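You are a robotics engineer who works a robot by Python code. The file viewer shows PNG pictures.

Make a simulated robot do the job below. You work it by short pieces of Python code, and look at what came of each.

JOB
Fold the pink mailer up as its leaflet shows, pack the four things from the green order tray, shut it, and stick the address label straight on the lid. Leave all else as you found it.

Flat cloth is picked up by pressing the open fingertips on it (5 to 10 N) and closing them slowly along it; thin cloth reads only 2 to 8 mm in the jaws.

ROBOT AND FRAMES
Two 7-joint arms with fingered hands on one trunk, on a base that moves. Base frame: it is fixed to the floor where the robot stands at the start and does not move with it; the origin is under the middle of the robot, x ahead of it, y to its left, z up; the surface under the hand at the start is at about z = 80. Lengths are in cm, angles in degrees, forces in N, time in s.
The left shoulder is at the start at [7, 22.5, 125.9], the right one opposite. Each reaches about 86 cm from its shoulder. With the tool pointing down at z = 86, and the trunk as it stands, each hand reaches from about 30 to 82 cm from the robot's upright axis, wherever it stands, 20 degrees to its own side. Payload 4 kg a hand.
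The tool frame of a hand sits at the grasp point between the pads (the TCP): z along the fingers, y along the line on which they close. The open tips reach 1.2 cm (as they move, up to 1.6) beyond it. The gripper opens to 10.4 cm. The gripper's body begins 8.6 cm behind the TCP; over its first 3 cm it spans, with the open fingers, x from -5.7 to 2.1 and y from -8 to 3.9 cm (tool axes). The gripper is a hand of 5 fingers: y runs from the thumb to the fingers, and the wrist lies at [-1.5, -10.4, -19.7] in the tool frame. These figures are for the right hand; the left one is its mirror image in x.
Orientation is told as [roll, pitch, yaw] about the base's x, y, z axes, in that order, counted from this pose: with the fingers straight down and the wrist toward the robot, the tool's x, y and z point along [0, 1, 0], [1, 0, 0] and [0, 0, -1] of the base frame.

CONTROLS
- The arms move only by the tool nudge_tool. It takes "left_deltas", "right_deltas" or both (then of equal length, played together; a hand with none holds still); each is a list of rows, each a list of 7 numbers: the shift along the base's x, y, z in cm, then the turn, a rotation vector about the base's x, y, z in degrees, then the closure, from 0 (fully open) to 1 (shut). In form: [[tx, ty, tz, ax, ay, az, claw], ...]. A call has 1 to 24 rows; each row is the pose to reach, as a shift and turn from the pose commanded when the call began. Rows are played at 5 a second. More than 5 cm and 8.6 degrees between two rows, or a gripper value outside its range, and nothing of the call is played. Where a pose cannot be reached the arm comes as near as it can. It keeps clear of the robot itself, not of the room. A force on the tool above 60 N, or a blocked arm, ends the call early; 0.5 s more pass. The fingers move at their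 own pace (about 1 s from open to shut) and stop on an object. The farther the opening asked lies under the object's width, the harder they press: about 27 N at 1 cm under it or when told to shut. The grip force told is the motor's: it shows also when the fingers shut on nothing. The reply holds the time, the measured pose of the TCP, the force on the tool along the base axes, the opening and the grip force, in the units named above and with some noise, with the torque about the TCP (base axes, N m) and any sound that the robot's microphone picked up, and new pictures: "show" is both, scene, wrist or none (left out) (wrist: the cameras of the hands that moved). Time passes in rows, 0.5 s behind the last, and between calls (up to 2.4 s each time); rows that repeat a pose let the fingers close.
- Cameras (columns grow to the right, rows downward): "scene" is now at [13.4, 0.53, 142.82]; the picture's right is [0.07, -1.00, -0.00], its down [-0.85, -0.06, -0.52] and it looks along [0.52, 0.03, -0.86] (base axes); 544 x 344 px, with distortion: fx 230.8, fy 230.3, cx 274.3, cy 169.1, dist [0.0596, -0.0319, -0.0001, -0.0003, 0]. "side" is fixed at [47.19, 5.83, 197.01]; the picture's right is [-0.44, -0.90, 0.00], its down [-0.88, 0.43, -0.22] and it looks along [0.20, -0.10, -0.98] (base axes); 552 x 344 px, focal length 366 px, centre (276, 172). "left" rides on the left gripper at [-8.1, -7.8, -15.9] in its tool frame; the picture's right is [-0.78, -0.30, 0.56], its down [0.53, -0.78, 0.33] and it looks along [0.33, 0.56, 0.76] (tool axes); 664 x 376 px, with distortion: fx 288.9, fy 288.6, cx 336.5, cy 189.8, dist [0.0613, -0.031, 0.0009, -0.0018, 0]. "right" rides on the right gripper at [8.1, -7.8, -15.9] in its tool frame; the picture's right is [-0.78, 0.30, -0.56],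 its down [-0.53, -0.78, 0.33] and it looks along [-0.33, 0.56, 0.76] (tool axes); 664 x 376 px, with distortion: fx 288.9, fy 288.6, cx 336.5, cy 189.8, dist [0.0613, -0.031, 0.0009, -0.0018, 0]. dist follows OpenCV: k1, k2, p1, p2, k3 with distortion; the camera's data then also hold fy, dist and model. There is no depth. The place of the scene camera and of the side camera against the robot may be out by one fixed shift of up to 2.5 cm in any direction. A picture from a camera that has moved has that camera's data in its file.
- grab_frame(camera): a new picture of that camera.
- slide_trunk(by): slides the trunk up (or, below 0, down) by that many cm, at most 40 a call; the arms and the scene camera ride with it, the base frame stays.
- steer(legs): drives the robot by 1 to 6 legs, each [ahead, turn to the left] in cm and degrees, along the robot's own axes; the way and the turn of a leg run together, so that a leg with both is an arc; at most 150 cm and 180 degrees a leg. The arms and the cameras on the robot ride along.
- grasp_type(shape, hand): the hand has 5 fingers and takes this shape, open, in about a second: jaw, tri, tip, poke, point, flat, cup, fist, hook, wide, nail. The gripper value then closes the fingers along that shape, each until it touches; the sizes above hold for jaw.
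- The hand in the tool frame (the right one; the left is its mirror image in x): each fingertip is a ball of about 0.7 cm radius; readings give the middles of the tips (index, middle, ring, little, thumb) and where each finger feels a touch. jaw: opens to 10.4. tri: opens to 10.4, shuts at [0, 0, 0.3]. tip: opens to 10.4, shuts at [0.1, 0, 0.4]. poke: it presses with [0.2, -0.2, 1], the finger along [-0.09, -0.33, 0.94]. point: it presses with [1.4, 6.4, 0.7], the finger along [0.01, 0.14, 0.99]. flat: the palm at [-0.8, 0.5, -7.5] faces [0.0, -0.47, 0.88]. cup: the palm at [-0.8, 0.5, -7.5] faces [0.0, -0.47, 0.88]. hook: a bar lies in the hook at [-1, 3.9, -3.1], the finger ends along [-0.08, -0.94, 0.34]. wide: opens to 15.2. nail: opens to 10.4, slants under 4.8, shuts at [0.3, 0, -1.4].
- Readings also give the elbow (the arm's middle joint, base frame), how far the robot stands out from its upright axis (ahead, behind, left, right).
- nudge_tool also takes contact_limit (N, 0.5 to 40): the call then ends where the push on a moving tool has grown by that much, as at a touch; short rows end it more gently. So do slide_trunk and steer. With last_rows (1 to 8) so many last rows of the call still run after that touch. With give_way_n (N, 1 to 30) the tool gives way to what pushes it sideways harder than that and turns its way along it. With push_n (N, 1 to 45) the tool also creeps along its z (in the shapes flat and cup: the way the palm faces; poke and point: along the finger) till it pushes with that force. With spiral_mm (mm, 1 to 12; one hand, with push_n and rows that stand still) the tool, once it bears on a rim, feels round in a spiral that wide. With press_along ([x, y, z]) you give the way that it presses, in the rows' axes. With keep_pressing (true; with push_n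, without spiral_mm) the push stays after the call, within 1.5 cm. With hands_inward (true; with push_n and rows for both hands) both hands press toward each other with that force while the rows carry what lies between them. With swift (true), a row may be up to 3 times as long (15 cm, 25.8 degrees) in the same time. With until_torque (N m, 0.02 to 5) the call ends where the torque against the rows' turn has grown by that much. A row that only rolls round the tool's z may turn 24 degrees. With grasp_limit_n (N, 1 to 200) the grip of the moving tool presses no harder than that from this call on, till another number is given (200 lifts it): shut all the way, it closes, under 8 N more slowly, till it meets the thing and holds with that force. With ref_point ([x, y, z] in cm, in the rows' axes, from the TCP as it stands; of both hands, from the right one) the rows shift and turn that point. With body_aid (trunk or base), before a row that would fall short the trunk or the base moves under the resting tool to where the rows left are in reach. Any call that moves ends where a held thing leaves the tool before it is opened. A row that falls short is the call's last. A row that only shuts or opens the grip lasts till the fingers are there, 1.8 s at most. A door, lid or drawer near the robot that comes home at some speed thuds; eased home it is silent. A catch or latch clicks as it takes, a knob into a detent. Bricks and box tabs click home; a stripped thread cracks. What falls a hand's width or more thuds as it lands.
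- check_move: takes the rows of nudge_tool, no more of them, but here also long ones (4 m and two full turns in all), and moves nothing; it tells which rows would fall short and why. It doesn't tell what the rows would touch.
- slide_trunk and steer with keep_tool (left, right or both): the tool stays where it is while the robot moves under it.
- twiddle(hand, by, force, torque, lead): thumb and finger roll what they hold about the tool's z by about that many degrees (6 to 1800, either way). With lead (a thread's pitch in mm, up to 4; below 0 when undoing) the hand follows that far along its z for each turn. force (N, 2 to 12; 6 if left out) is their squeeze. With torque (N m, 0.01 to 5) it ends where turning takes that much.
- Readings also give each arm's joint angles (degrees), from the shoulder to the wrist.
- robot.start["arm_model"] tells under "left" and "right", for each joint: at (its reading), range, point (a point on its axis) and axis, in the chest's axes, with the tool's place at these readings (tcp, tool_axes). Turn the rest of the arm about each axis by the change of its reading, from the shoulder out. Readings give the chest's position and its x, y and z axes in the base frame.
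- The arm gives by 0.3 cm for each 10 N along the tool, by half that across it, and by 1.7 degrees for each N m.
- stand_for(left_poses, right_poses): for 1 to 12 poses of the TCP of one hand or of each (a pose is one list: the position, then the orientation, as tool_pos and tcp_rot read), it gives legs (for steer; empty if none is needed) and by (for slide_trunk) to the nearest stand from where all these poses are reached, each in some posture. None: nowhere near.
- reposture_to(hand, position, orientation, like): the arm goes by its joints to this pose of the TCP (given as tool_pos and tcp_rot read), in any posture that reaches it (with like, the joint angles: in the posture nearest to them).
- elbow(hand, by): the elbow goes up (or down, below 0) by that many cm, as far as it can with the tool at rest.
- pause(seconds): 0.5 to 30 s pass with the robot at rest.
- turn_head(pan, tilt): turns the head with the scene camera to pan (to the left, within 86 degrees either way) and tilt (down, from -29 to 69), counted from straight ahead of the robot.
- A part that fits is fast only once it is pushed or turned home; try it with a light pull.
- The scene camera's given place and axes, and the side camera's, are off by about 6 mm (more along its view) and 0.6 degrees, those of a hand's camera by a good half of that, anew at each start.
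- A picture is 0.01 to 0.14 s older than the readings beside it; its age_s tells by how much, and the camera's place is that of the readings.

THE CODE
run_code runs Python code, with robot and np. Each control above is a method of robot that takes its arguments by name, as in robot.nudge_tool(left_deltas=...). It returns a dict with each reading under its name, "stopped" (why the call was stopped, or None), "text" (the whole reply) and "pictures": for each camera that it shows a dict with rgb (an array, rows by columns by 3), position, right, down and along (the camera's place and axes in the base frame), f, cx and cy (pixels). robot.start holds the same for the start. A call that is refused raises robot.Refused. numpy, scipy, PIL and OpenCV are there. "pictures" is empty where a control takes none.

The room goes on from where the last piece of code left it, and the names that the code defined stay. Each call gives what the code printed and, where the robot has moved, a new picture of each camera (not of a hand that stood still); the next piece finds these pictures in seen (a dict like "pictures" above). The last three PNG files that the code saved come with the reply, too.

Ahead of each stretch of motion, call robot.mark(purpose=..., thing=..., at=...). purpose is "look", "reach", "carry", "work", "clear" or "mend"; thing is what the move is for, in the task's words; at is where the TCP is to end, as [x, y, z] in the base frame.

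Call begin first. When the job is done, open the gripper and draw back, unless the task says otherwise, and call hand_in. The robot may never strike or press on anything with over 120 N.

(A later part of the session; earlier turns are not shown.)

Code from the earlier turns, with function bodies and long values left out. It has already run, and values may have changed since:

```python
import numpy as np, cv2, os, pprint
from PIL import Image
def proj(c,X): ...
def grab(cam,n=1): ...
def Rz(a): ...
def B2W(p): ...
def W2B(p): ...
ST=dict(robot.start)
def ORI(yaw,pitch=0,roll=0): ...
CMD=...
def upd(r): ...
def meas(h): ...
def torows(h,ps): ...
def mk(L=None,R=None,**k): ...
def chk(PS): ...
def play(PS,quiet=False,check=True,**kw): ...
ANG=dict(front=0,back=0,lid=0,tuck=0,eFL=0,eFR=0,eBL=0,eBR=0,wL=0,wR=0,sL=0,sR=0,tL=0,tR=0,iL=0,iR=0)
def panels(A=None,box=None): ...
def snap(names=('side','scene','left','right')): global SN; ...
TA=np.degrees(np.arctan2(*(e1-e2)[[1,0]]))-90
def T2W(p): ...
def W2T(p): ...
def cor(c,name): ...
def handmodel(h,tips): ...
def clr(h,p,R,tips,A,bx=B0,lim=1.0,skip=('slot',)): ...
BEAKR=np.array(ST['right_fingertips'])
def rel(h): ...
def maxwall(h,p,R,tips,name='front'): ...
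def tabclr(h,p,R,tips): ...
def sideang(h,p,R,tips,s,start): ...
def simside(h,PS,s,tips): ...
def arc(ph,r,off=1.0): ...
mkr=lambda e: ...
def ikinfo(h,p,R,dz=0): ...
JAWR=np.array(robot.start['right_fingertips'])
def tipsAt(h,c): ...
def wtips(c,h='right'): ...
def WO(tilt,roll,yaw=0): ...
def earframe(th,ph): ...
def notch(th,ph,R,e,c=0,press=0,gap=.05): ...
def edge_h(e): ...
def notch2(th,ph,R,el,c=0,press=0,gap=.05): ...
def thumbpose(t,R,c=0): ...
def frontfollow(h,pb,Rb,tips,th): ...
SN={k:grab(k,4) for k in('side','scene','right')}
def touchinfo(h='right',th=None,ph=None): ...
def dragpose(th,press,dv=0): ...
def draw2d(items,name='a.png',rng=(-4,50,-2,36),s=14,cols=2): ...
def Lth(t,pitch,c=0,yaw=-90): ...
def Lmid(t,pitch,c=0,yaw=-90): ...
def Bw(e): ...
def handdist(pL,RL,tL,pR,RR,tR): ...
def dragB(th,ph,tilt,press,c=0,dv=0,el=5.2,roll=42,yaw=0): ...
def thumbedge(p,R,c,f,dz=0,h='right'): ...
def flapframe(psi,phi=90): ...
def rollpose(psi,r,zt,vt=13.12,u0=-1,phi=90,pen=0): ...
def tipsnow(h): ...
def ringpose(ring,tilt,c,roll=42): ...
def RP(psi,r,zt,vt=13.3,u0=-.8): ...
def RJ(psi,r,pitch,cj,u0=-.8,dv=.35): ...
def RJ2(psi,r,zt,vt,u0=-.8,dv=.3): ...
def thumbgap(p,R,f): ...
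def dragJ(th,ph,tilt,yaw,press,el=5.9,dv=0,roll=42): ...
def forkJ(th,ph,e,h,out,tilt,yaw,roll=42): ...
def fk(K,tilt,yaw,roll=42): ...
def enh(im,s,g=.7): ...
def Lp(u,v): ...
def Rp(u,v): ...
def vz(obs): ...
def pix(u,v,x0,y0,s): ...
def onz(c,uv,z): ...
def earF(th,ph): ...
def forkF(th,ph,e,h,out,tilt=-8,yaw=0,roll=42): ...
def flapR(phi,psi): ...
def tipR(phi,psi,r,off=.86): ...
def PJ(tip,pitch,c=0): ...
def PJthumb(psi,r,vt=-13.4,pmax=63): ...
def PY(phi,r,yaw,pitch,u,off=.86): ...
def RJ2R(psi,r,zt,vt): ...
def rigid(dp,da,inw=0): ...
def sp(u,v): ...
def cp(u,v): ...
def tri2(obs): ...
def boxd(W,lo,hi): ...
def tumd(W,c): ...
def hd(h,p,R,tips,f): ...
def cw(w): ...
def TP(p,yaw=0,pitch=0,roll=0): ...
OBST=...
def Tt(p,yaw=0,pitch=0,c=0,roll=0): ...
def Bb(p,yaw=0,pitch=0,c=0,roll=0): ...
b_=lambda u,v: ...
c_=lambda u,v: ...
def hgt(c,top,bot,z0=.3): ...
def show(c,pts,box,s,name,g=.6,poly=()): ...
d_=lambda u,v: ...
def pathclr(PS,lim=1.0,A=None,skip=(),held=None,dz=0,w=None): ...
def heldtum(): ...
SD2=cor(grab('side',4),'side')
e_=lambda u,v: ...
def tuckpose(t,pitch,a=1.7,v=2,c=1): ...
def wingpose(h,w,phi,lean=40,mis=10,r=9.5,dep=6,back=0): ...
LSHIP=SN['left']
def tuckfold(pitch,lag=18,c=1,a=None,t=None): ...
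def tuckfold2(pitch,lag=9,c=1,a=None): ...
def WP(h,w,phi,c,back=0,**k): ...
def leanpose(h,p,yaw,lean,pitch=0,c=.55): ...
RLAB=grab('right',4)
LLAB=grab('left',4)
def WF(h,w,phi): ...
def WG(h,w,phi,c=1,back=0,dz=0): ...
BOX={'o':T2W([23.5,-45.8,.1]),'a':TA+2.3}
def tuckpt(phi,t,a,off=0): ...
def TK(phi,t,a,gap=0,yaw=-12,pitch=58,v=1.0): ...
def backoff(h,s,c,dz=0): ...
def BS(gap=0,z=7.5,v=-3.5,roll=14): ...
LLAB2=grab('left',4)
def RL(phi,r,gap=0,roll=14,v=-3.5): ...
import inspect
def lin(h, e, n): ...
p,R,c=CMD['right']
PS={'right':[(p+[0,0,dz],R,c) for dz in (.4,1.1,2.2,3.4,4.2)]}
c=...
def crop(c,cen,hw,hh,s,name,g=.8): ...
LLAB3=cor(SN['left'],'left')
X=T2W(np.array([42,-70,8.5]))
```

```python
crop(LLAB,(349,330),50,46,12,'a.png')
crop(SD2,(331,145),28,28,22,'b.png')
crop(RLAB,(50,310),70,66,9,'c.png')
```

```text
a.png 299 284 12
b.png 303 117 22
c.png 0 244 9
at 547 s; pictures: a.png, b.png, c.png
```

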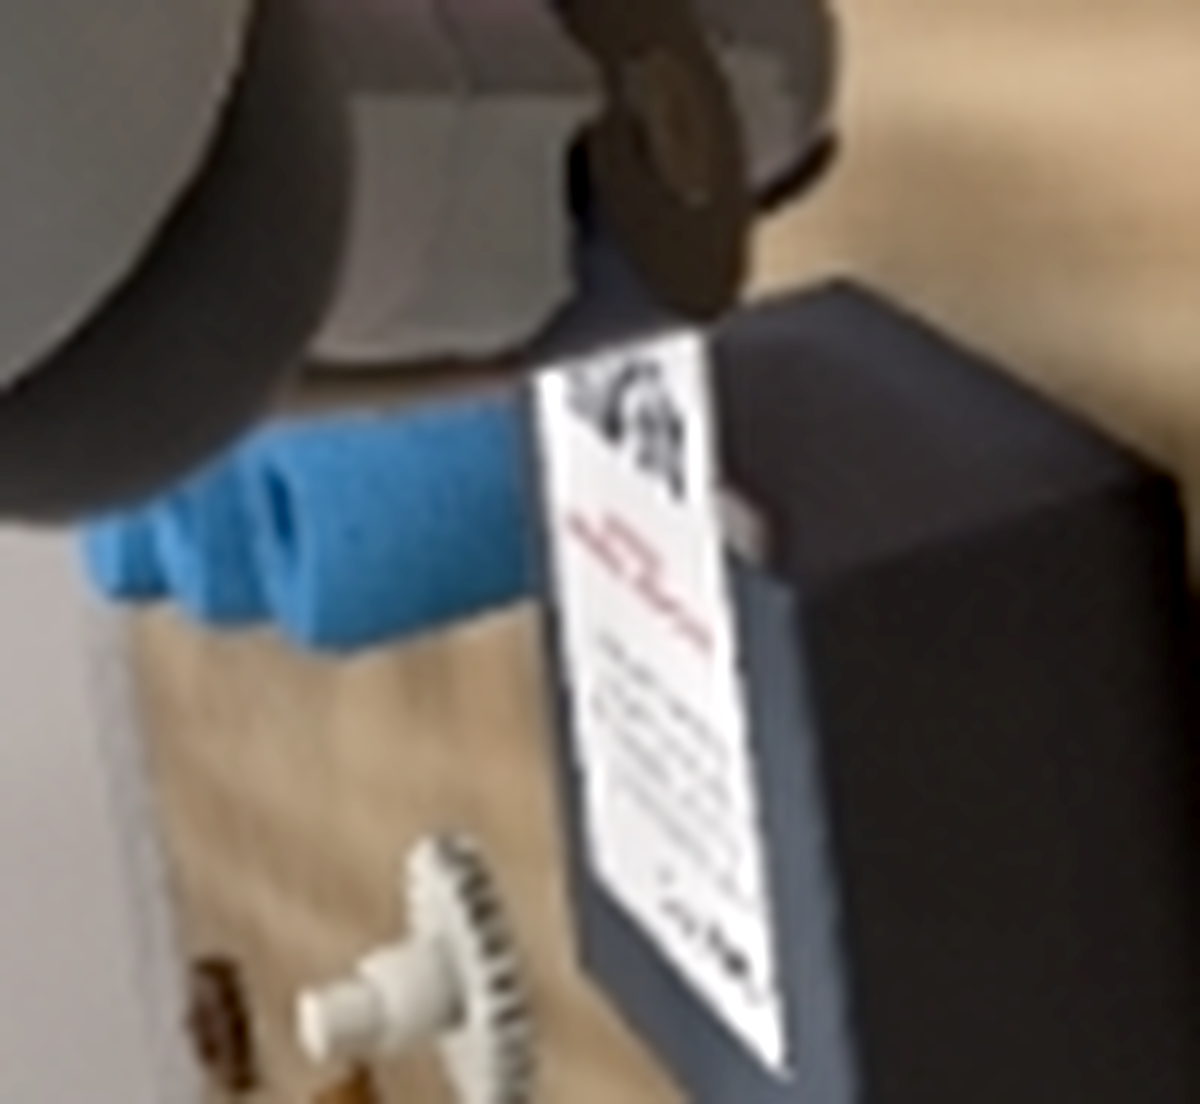

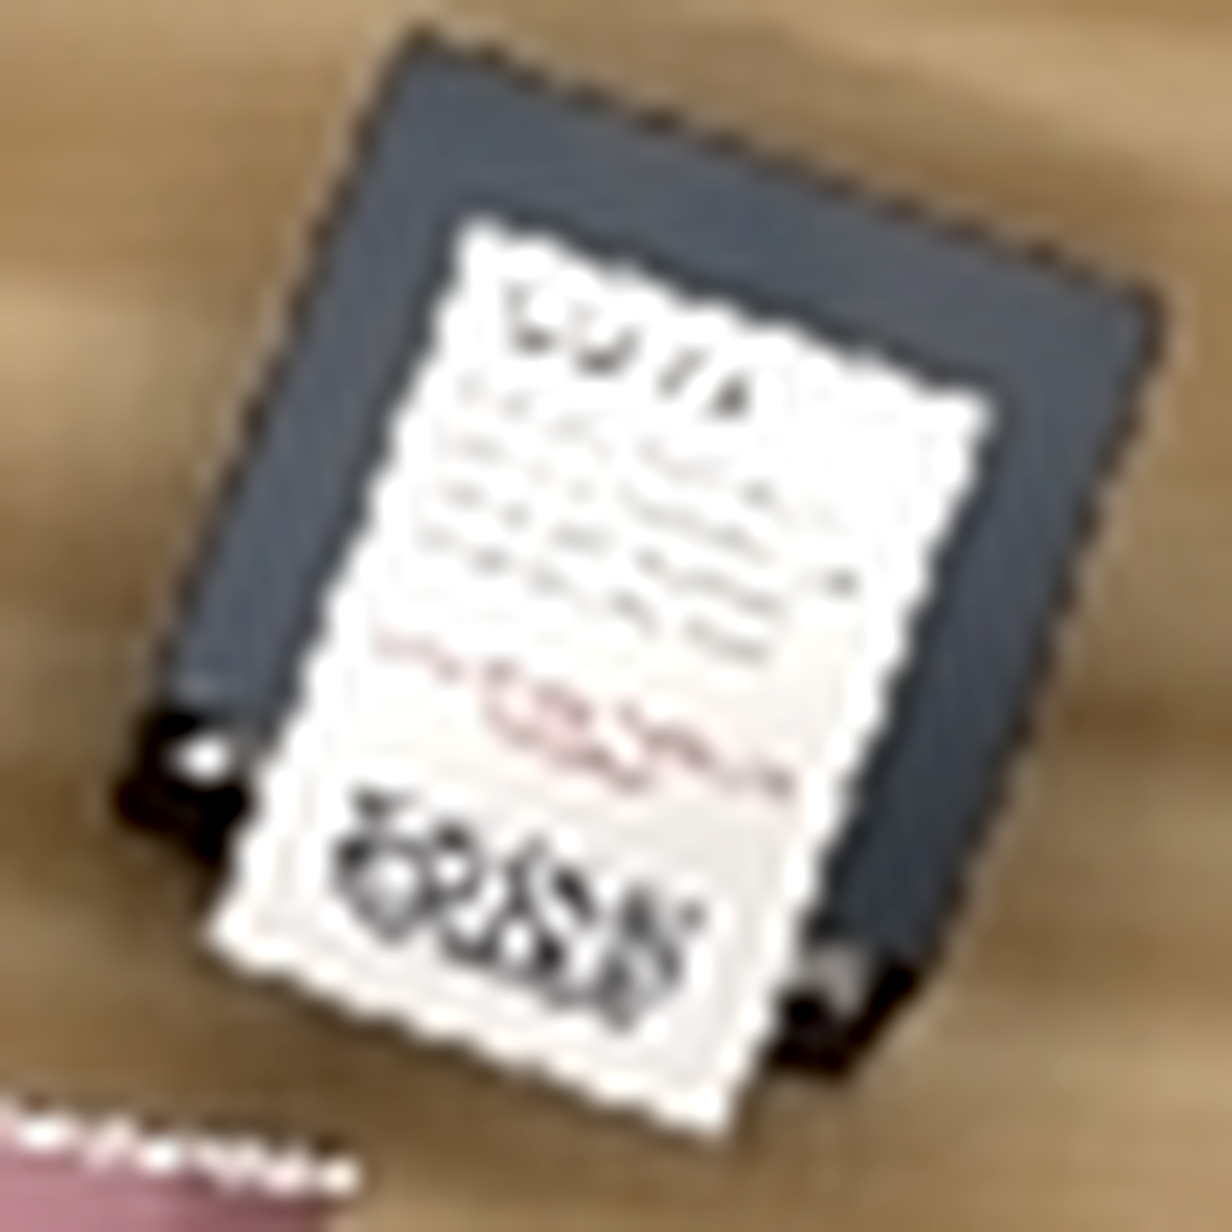

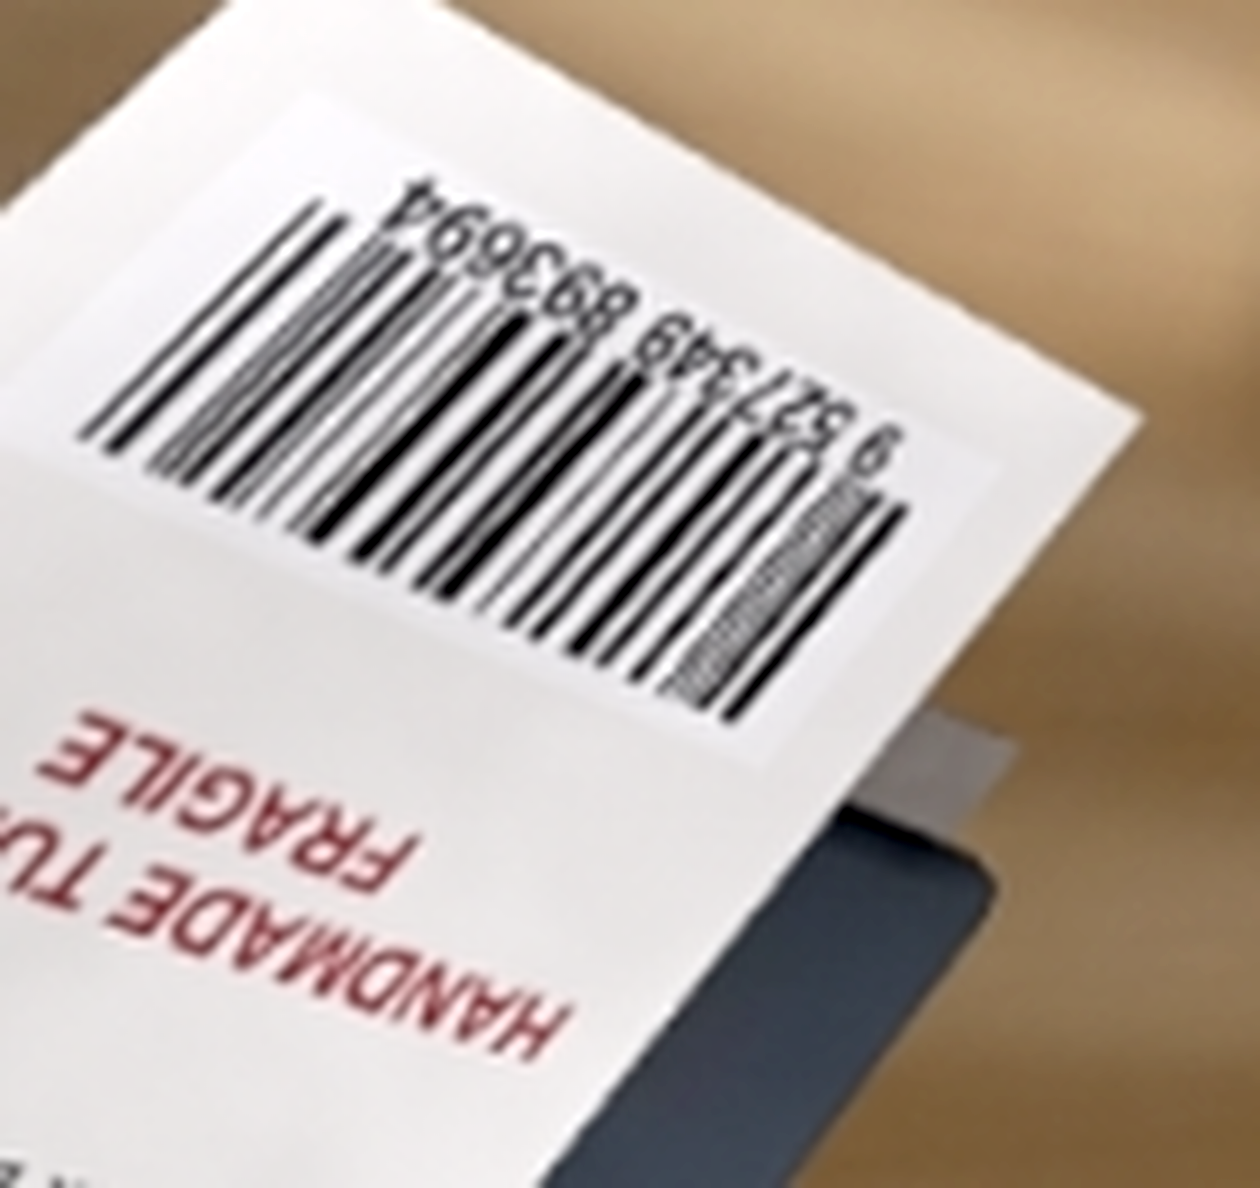

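```python
def o_(c,x0,y0,s,u,v): return (c,pix(u,v,x0,y0,s))
SD2c=SD2
OBS={'BL':[o_(LSHIP,560,56,12,0,463),o_(LLAB2,532,171,12,272,682),o_(LLAB,299,284,12,787,1080),o_(LLAB3,436,95,12,460,685)],
 'BR':[o_(LSHIP,560,56,12,915,97),o_(LLAB2,532,171,12,982,375),o_(LLAB,299,284,12,595,875),o_(LLAB3,436,95,12,970,370)],
 'FL':[o_(LLAB2,532,171,12,578,1055),o_(LLAB,299,284,12,702,330),o_(RLAB,0,244,9,1147,415),o_(LLAB3,436,95,12,470,752)],
 'FR':[o_(LLAB,299,284,12,533,372),o_(RLAB,0,244,9,325,-75),o_(LLAB3,436,95,12,1088,375)],
 'bar':[o_(LSHIP,560,56,12,222,1172),o_(RLAB,0,244,9,1020,742),o_(LLAB2,532,171,12,385,1000),o_(LLAB3,436,95,12,392,780)]}
SDO={'BL':(468,213),'BR':(997,400),'FR':(722,1142),'FL':(205,940)}
LC={}
for k,ob in OBS.items():
    X,e=tri2(ob);LC[k]=W2T(X);print(k,W2T(X).round(2),e, 'side',W2T(onz(SD2,pix(*SDO[k],303,117,22),X[2]-80)).round(2) if k in SDO else '')
for a,b in [('FL','BL'),('FR','BR'),('FR','FL'),('BR','BL')]:
    d=LC[b]-LC[a];print(a,b,np.linalg.norm(d).round(2),np.degrees(np.arctan2(d[1],d[0])).round(1),d[2].round(2))
S4={k:W2T(onz(SD2,pix(*SDO[k],303,117,22),7.5)) for k in SDO}
for a,b in [('FL','BL'),('FR','BR'),('FR','FL'),('BR','BL')]:
    d=S4[b]-S4[a];print('side',a,b,np.linalg.norm(d).round(2),np.degrees(np.arctan2(d[1],d[0])).round(1))
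```

```text
BL [ 48.61 -68.16   7.5 ] [0.05 0.04 0.19 0.13] side [ 48.46 -67.81   7.5 ]
BR [ 46.52 -75.62   7.51] [0.13 0.04 0.2  0.1 ] side [ 46.24 -75.46   7.51]
FL [ 37.6  -64.84   7.43] [0.08 0.15 0.04 0.08] side [ 37.45 -64.68   7.43]
FR [ 36.71 -72.43   7.71] [1.44 1.31 0.45] side [ 35.04 -71.99   7.71]
bar [ 40.2  -64.45   7.37] [0.09 0.06 0.04 0.04] side 
FL BL 11.51 -16.8 0.07
FR BR 10.32 -18.1 -0.21
FR FL 7.65 83.3 -0.28
BR BL 7.75 74.3 -0.01
side FL BL 11.47 -15.9
side FR BR 11.67 -17.1
side FR FL 7.72 72.3
side BR BL 7.97 73.8
at 547 s; pictures: none, as the robot has not moved
```

```python
for ph in (91.3,95,97,99):
    A=dict(ANG);A['lid']=ph;P_=panels(A)
    print(ph,{n:(W2B(P_[n])[:,2].min().round(2)) for n in ('lid','tuck','wL','wR')})
print(W2B(panels(ANG)['wL']).round(1))
LH=-16.5;LF=np.array([36.52,-68.45,7.45])
def LT(a,b=0,z=0): return LF+Rz(LH)@np.array([a,b,z])
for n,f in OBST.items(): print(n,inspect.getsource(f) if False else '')
print(BEAKR,JAWR)
for yaw in (0,3,6,10):
  for th in (58,62):
    for b in (-1.8,0):
        R=ORI(TA+yaw,th);p=T2W(LT(1.4,b))-R@np.array([0,0,.35])
        M,Lb=handmodel('right',tipsAt('right',.8));W=W2T(M[:,:3]@R.T+p)
        print(yaw,th,b,clr('right',p,R,tipsAt('right',.8),ANG,bx=BOX,lim=4.5,skip=('slot','e','i','w','tuck','lid','back','tL','sL','floor')),ikinfo('right',p,R))
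```

```text
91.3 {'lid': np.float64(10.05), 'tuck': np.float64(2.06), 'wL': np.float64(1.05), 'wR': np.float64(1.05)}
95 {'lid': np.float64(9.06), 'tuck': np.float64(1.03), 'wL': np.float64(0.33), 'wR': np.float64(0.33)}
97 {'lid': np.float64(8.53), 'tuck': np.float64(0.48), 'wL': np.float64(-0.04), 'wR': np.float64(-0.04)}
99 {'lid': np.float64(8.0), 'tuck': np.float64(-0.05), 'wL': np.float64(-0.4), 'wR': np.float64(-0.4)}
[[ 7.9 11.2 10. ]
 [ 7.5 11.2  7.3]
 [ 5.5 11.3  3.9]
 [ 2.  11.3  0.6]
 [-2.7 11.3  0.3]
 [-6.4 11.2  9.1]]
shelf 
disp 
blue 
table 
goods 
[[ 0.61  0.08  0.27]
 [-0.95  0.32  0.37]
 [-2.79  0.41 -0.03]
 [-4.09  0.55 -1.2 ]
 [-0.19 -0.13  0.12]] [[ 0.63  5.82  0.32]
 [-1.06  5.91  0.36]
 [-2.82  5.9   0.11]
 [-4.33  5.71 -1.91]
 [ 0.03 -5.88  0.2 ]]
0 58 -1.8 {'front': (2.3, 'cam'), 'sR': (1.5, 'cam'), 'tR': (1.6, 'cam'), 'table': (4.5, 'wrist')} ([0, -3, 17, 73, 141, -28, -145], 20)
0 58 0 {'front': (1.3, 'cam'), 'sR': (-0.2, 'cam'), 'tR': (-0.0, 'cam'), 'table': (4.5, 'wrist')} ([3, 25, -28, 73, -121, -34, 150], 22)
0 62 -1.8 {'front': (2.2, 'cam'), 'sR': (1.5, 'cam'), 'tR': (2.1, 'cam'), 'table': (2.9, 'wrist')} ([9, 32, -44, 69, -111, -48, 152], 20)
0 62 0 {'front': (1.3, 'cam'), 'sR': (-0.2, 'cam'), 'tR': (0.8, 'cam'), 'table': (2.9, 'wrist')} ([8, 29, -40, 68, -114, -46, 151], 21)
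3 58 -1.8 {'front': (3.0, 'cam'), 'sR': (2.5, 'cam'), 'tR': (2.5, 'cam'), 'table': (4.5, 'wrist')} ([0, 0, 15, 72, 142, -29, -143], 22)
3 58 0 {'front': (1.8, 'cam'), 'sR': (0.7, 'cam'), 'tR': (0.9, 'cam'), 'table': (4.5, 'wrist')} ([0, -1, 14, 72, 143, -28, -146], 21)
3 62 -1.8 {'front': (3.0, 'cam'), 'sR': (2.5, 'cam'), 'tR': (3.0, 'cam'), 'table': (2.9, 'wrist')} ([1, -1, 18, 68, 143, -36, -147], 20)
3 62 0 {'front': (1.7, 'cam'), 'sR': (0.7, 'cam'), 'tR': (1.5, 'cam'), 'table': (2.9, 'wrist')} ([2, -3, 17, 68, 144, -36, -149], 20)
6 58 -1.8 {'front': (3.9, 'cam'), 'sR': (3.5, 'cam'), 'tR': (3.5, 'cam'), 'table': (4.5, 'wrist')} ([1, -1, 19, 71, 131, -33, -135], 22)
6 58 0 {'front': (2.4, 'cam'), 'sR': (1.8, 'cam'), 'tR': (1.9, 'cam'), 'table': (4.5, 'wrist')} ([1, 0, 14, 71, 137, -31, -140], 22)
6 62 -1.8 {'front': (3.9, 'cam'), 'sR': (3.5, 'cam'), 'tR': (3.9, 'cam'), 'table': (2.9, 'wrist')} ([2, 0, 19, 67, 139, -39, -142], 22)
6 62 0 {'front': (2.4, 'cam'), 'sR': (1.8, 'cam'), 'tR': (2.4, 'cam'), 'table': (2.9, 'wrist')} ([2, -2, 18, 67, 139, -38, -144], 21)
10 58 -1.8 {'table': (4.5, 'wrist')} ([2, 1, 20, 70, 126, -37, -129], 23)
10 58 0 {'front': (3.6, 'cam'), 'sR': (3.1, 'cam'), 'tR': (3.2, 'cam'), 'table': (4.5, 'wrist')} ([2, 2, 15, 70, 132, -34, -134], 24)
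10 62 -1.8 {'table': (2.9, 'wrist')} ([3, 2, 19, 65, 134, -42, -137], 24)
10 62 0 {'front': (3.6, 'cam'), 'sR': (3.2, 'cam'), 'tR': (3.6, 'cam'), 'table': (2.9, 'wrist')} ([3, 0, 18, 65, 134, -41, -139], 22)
at 547 s; pictures: none, as the robot has not moved
```

```python
YP,TP,BP=5,60,-0.8
RP=ORI(TA+YP,TP)
def pinchpose(back=0,dz=0,c=.62,at=1.2):
    # thumb centre at a=at when it touches; pinch centre tool (0,0,.3)
    th=RP@np.array([0,-.81,.25]);p=T2W(LT(at,BP,-.7+.12))-th
    hd=Rz(TA+YP)@np.array([1,0,0])
    return p-back*hd+[0,0,dz],RP,c
print(W2T(pinchpose()[0]))
WP=[Tt([25.5,-57,18.5],62,14,.15,9),Tt([28,-66,16],28,40,.4,3),Tt([31,-69.8,10.8],9,56,.58),pinchpose(4,.3)]
PS=mk(R=WP,v=4,wv=8)
print(chk(PS));pathclr(PS,lim=3,A=ANG,skip=('goods',))
for j in robot.start['arm_model']['right']['joints'] if 'joints' in robot.start['arm_model']['right'] else []: print(j['range'])
r=robot.check_move(right_deltas=torows('right',PS['right']));print(r['text'])
```

```text
[ 37.63 -69.54   7.7 ]
16 rows: every row is in reach
True
right 16 {'disp': (-1.0, 'middle', 15), 'front': (2.9, 'cam', 15), 'sR': (2.7, 'cam', 15)}
every row is in reach
right fingertips at the last pose, as now bent (base frame): [[65.6, -20.7, 92.7], [65.1, -22.3, 93.1], [64.1, -23.7, 93.4], [61.8, -24.3, 93.9], [60.1, -18.7, 83.0]]
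at 547 s; pictures: scene, side
```

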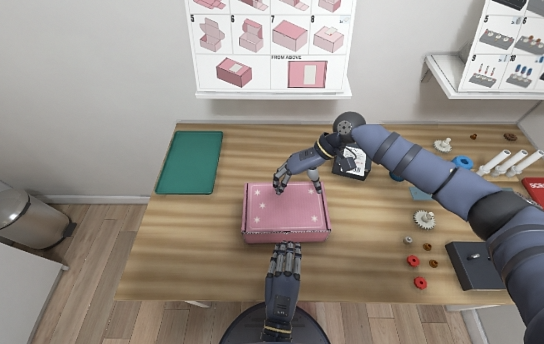

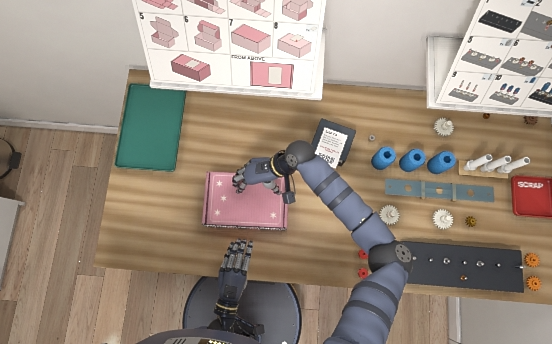

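```python
fr=[grab('scene') for _ in range(6)]
im=np.mean([f['rgb'].astype(float) for f in fr],0).astype(np.uint8)
c=dict(fr[0]);c['rgb']=im
crop(c,(275,55),85,48,9,'a.png',g=1.3)
fr=[grab('side') for _ in range(6)]
im=np.mean([f['rgb'].astype(float) for f in fr],0).astype(np.uint8)
c2=dict(fr[0]);c2['rgb']=im
crop(c2,(275,58),50,40,14,'b.png',g=1.3)
SCL,SDL=c,c2
```

```text
a.png 190 7 9
b.png 225 18 14
at 547 s; pictures: a.png, b.png
```

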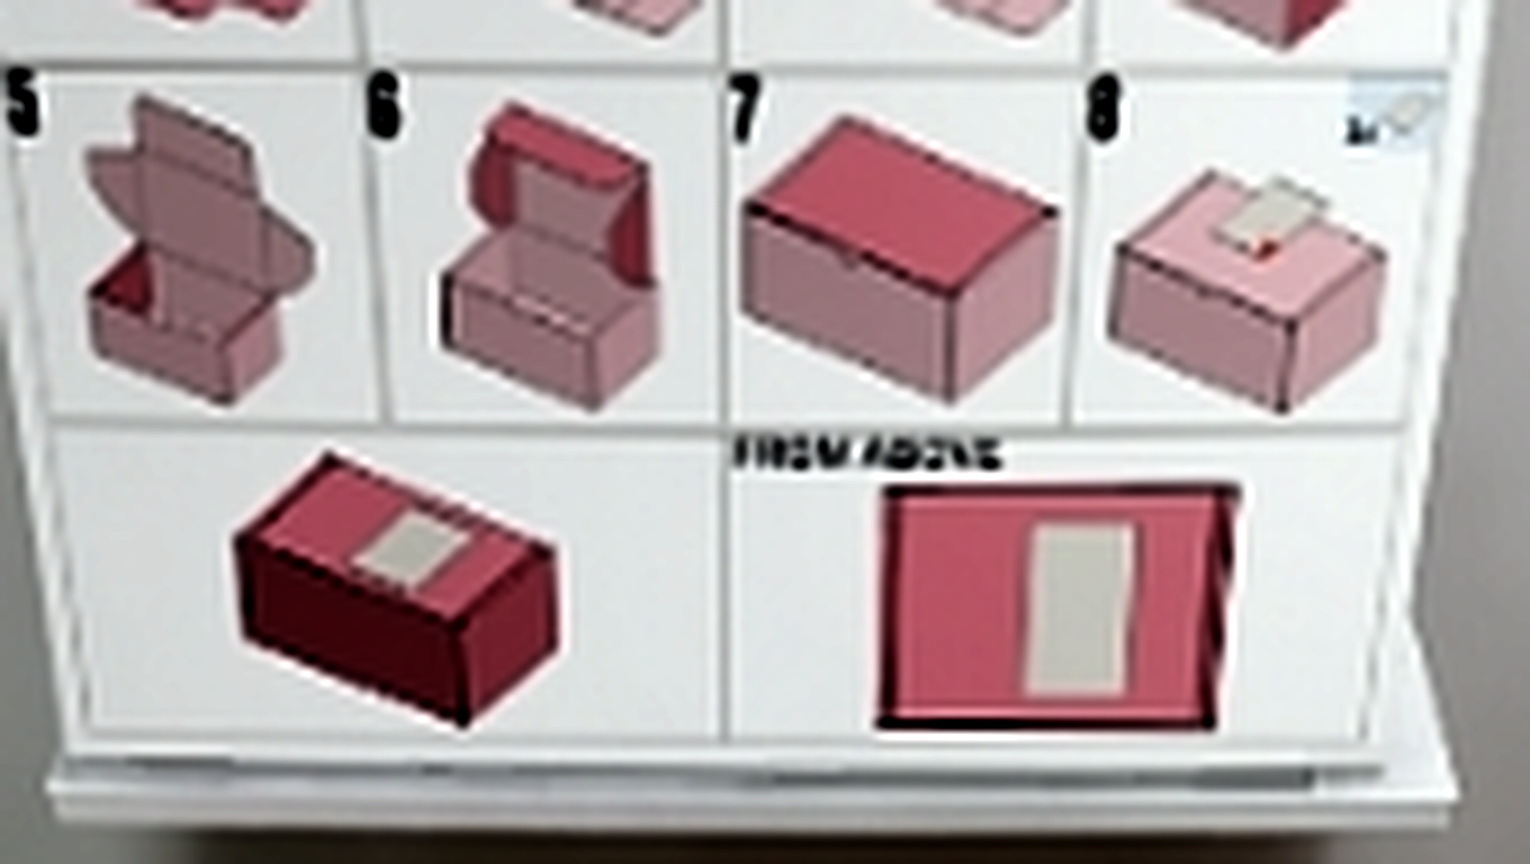

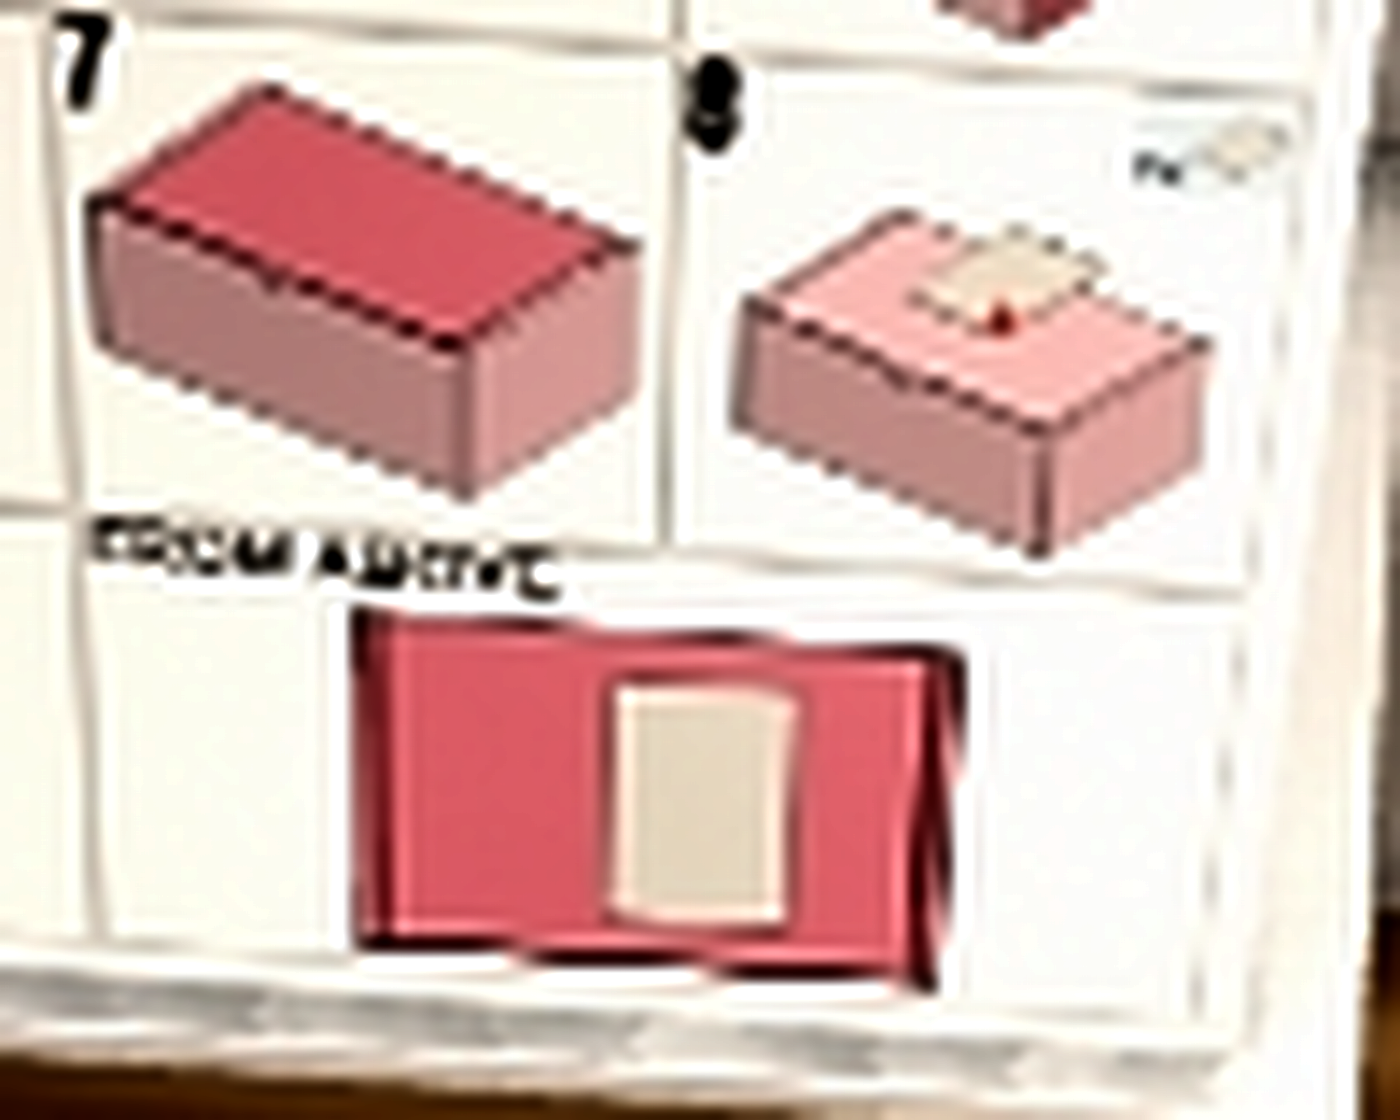

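```python
robot.mark(purpose='reach',thing='address label',at=pinchpose(4,.3)[0].tolist())
r=upd(robot.grasp_type(shape='tri',hand='right'));print(r['text'])
TRI0=np.array(ST['right_fingertips'])
def sdbox(T,lo,hi):
    q=np.maximum(np.array(lo)-T,T-np.array(hi));return np.linalg.norm(np.maximum(q,0),axis=1)+np.minimum(q.max(1),0)
def T2L(T): return (np.atleast_2d(T)-LF)@Rz(LH)
OBST['disp']=lambda T: np.minimum(sdbox(T2L(T),[3.2,-5.8,-8],[14.2,5.8,0]),sdbox(T2L(T),[2.4,-4.9,-.4],[3.3,4.9,0]))
PS=mk(R=WP,v=4,wv=8)
pathclr(PS,lim=3,A=ANG,skip=('goods',))
if TRI0[:,2].max()<1.0:
    r=play(PS)
    print(ST['right_fingertips'])
    snap()
    c=cor(SN['right'],'right');print(W2T(c['position']))
    LPOLY=np.array([T2W(LT(a,b)) for a,b in[(0,3.81),(0,-3.81),(11.43,-3.81),(11.43,3.81)]])
    show(c,[T2W(LT(1.2,BP))],np.array([0,0,664,376]),2,'a.png',poly=[LPOLY])
```

```text
time: 547.4
left_tool_pos: [51.84, 12.57, 89.93]
left_tcp_rot: [0.2, -58.4, -40.3]
left_wrist_force: [-0.1, 0.4, -0.2]
left_moment: [0.0, 0.03, 0.0]
left_gripper_width: 7.46
left_grasp_force: 0.0
left_shape: jaw
left_fingertips: [[-0.57, 4.37, 0.39], [1.09, 4.4, 0.42], [2.77, 4.43, 0.03], [4.15, 4.41, -1.35], [0.06, -4.42, 0.34]]
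left_joint angles: [-21.0, 10.9, -60.9, 91.1, 58.3, 59.3, -65.5]
left_elbow: [38.78, 56.79, 102.9]
right_tool_pos: [65.74, 2.19, 95.28]
right_tcp_rot: [13.8, 0.1, 58.9]
right_wrist_force: [-0.3, 0.7, -0.5]
right_moment: [0.01, 0.01, 0.0]
right_gripper_width: 10.23
right_grasp_force: 0.0
right_shape: tri
right_fingertips: [[0.93, 5.79, 0.26], [-0.92, 5.91, 0.47], [-2.52, -0.87, -4.97], [-3.64, -0.93, -5.6], [0.09, -5.89, 0.2]]
right_joint angles: [50.3, 30.9, -64.3, 83.7, 92.4, -71.4, -45.6]
right_elbow: [35.26, -16.24, 115.89]
trunk travel left (down, up): [-83.3, 10.7]
robot x, y, heading: [28.69, 32.03, -30.3]
stands out: [58.7, 27.0, 34.1, 45.9]
chest position: [28.54, 31.67, 133.83]
chest axes: [[0.8636, -0.5042, -0.0001], [0.5042, 0.8636, 0.0001], [0.0, -0.0001, 1.0]]
head pan, tilt: [0.1, 55.0]
right 16 {'disp': (2.8, 'ring', 15), 'front': (2.9, 'cam', 15), 'sR': (2.7, 'cam', 15)}
16 rows: every row is in reach
 > right joints allow a turn about the tool's z of: [60.0, -140.0]
right pos [62.63, -20.05, 88.09] B [  9.4 -24.6   8. ] rot [-0.1, -59.8, -25.7] F [0.4, 0.3, -0.4] w 3.88 g 0.0 q [-3, 28, -24, 77, 46, 34, -18]
[[0.87, 2.73, 0.42], [-0.81, 2.61, 0.41], [-2.53, -0.68, -5.64], [-3.59, -0.92, -6.18], [0.04, -2.7, 0.24]]
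[ 15.7  -63.38   9.4 ]
at 551 s; pictures: scene, right, side, a.png
```

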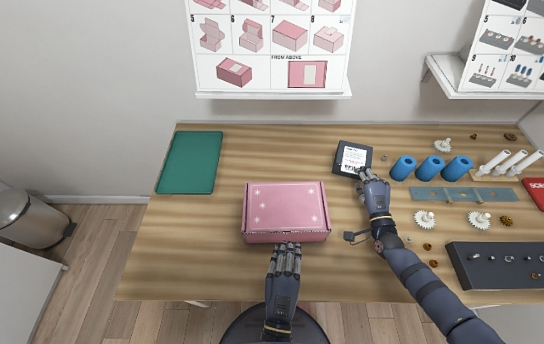

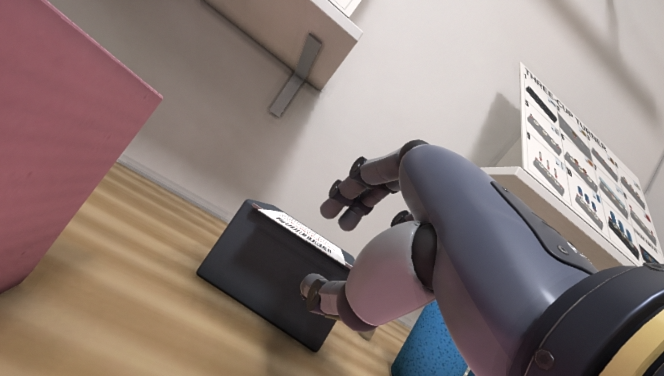

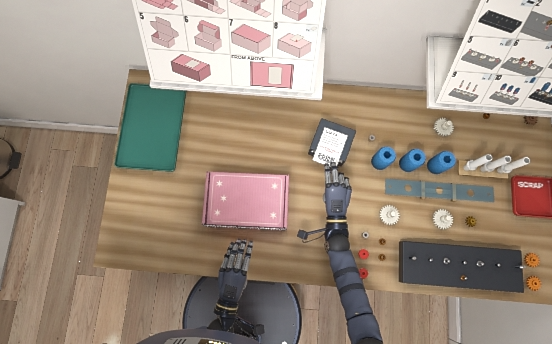

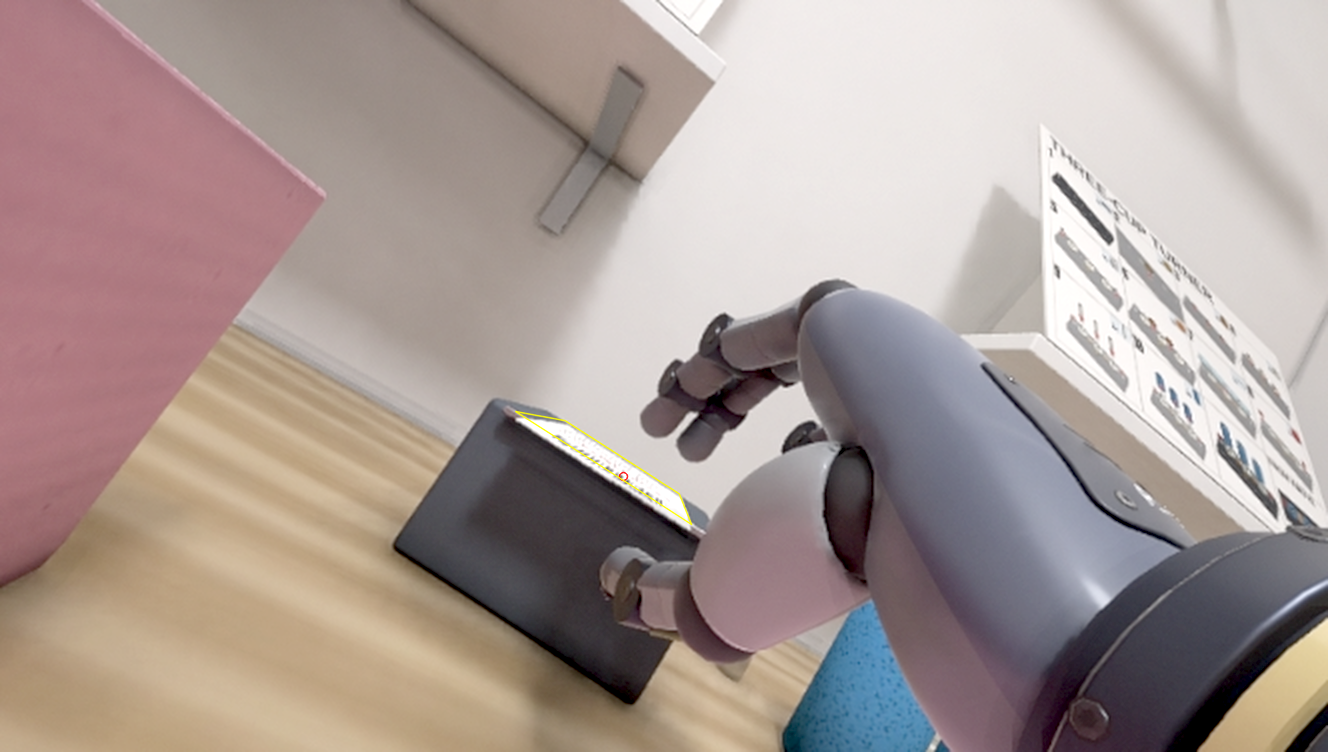

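```python
c=cor(SN['right'],'right')
p,R=meas('right');tw=np.array(ST['right_fingertips'])@R.T+p
show(c,[T2W(LT(1.2,BP)),tw[0],tw[1],tw[4],T2W(LT(2.4,4.9,-.08))],np.array([235,180,385,310]),9,'a.png',poly=[LPOLY],g=.9)
fr=[grab('side') for _ in range(6)]
SDB=cor(fr[0],'side');SDB['rgb']=np.mean([f['rgb'].astype(float) for f in fr],0).astype(np.uint8)
crop(SDB,(247,200),52,38,14,'b.png',g=1.2)
fr=[grab('scene') for _ in range(6)]
SCB=cor(fr[0],'scene');SCB['rgb']=np.mean([f['rgb'].astype(float) for f in fr],0).astype(np.uint8)
crop(SCB,(286,212),52,38,14,'c.png',g=1.2)
```

```text
b.png 195 162 14
c.png 234 174 14
at 551 s; pictures: a.png, b.png, c.png
```

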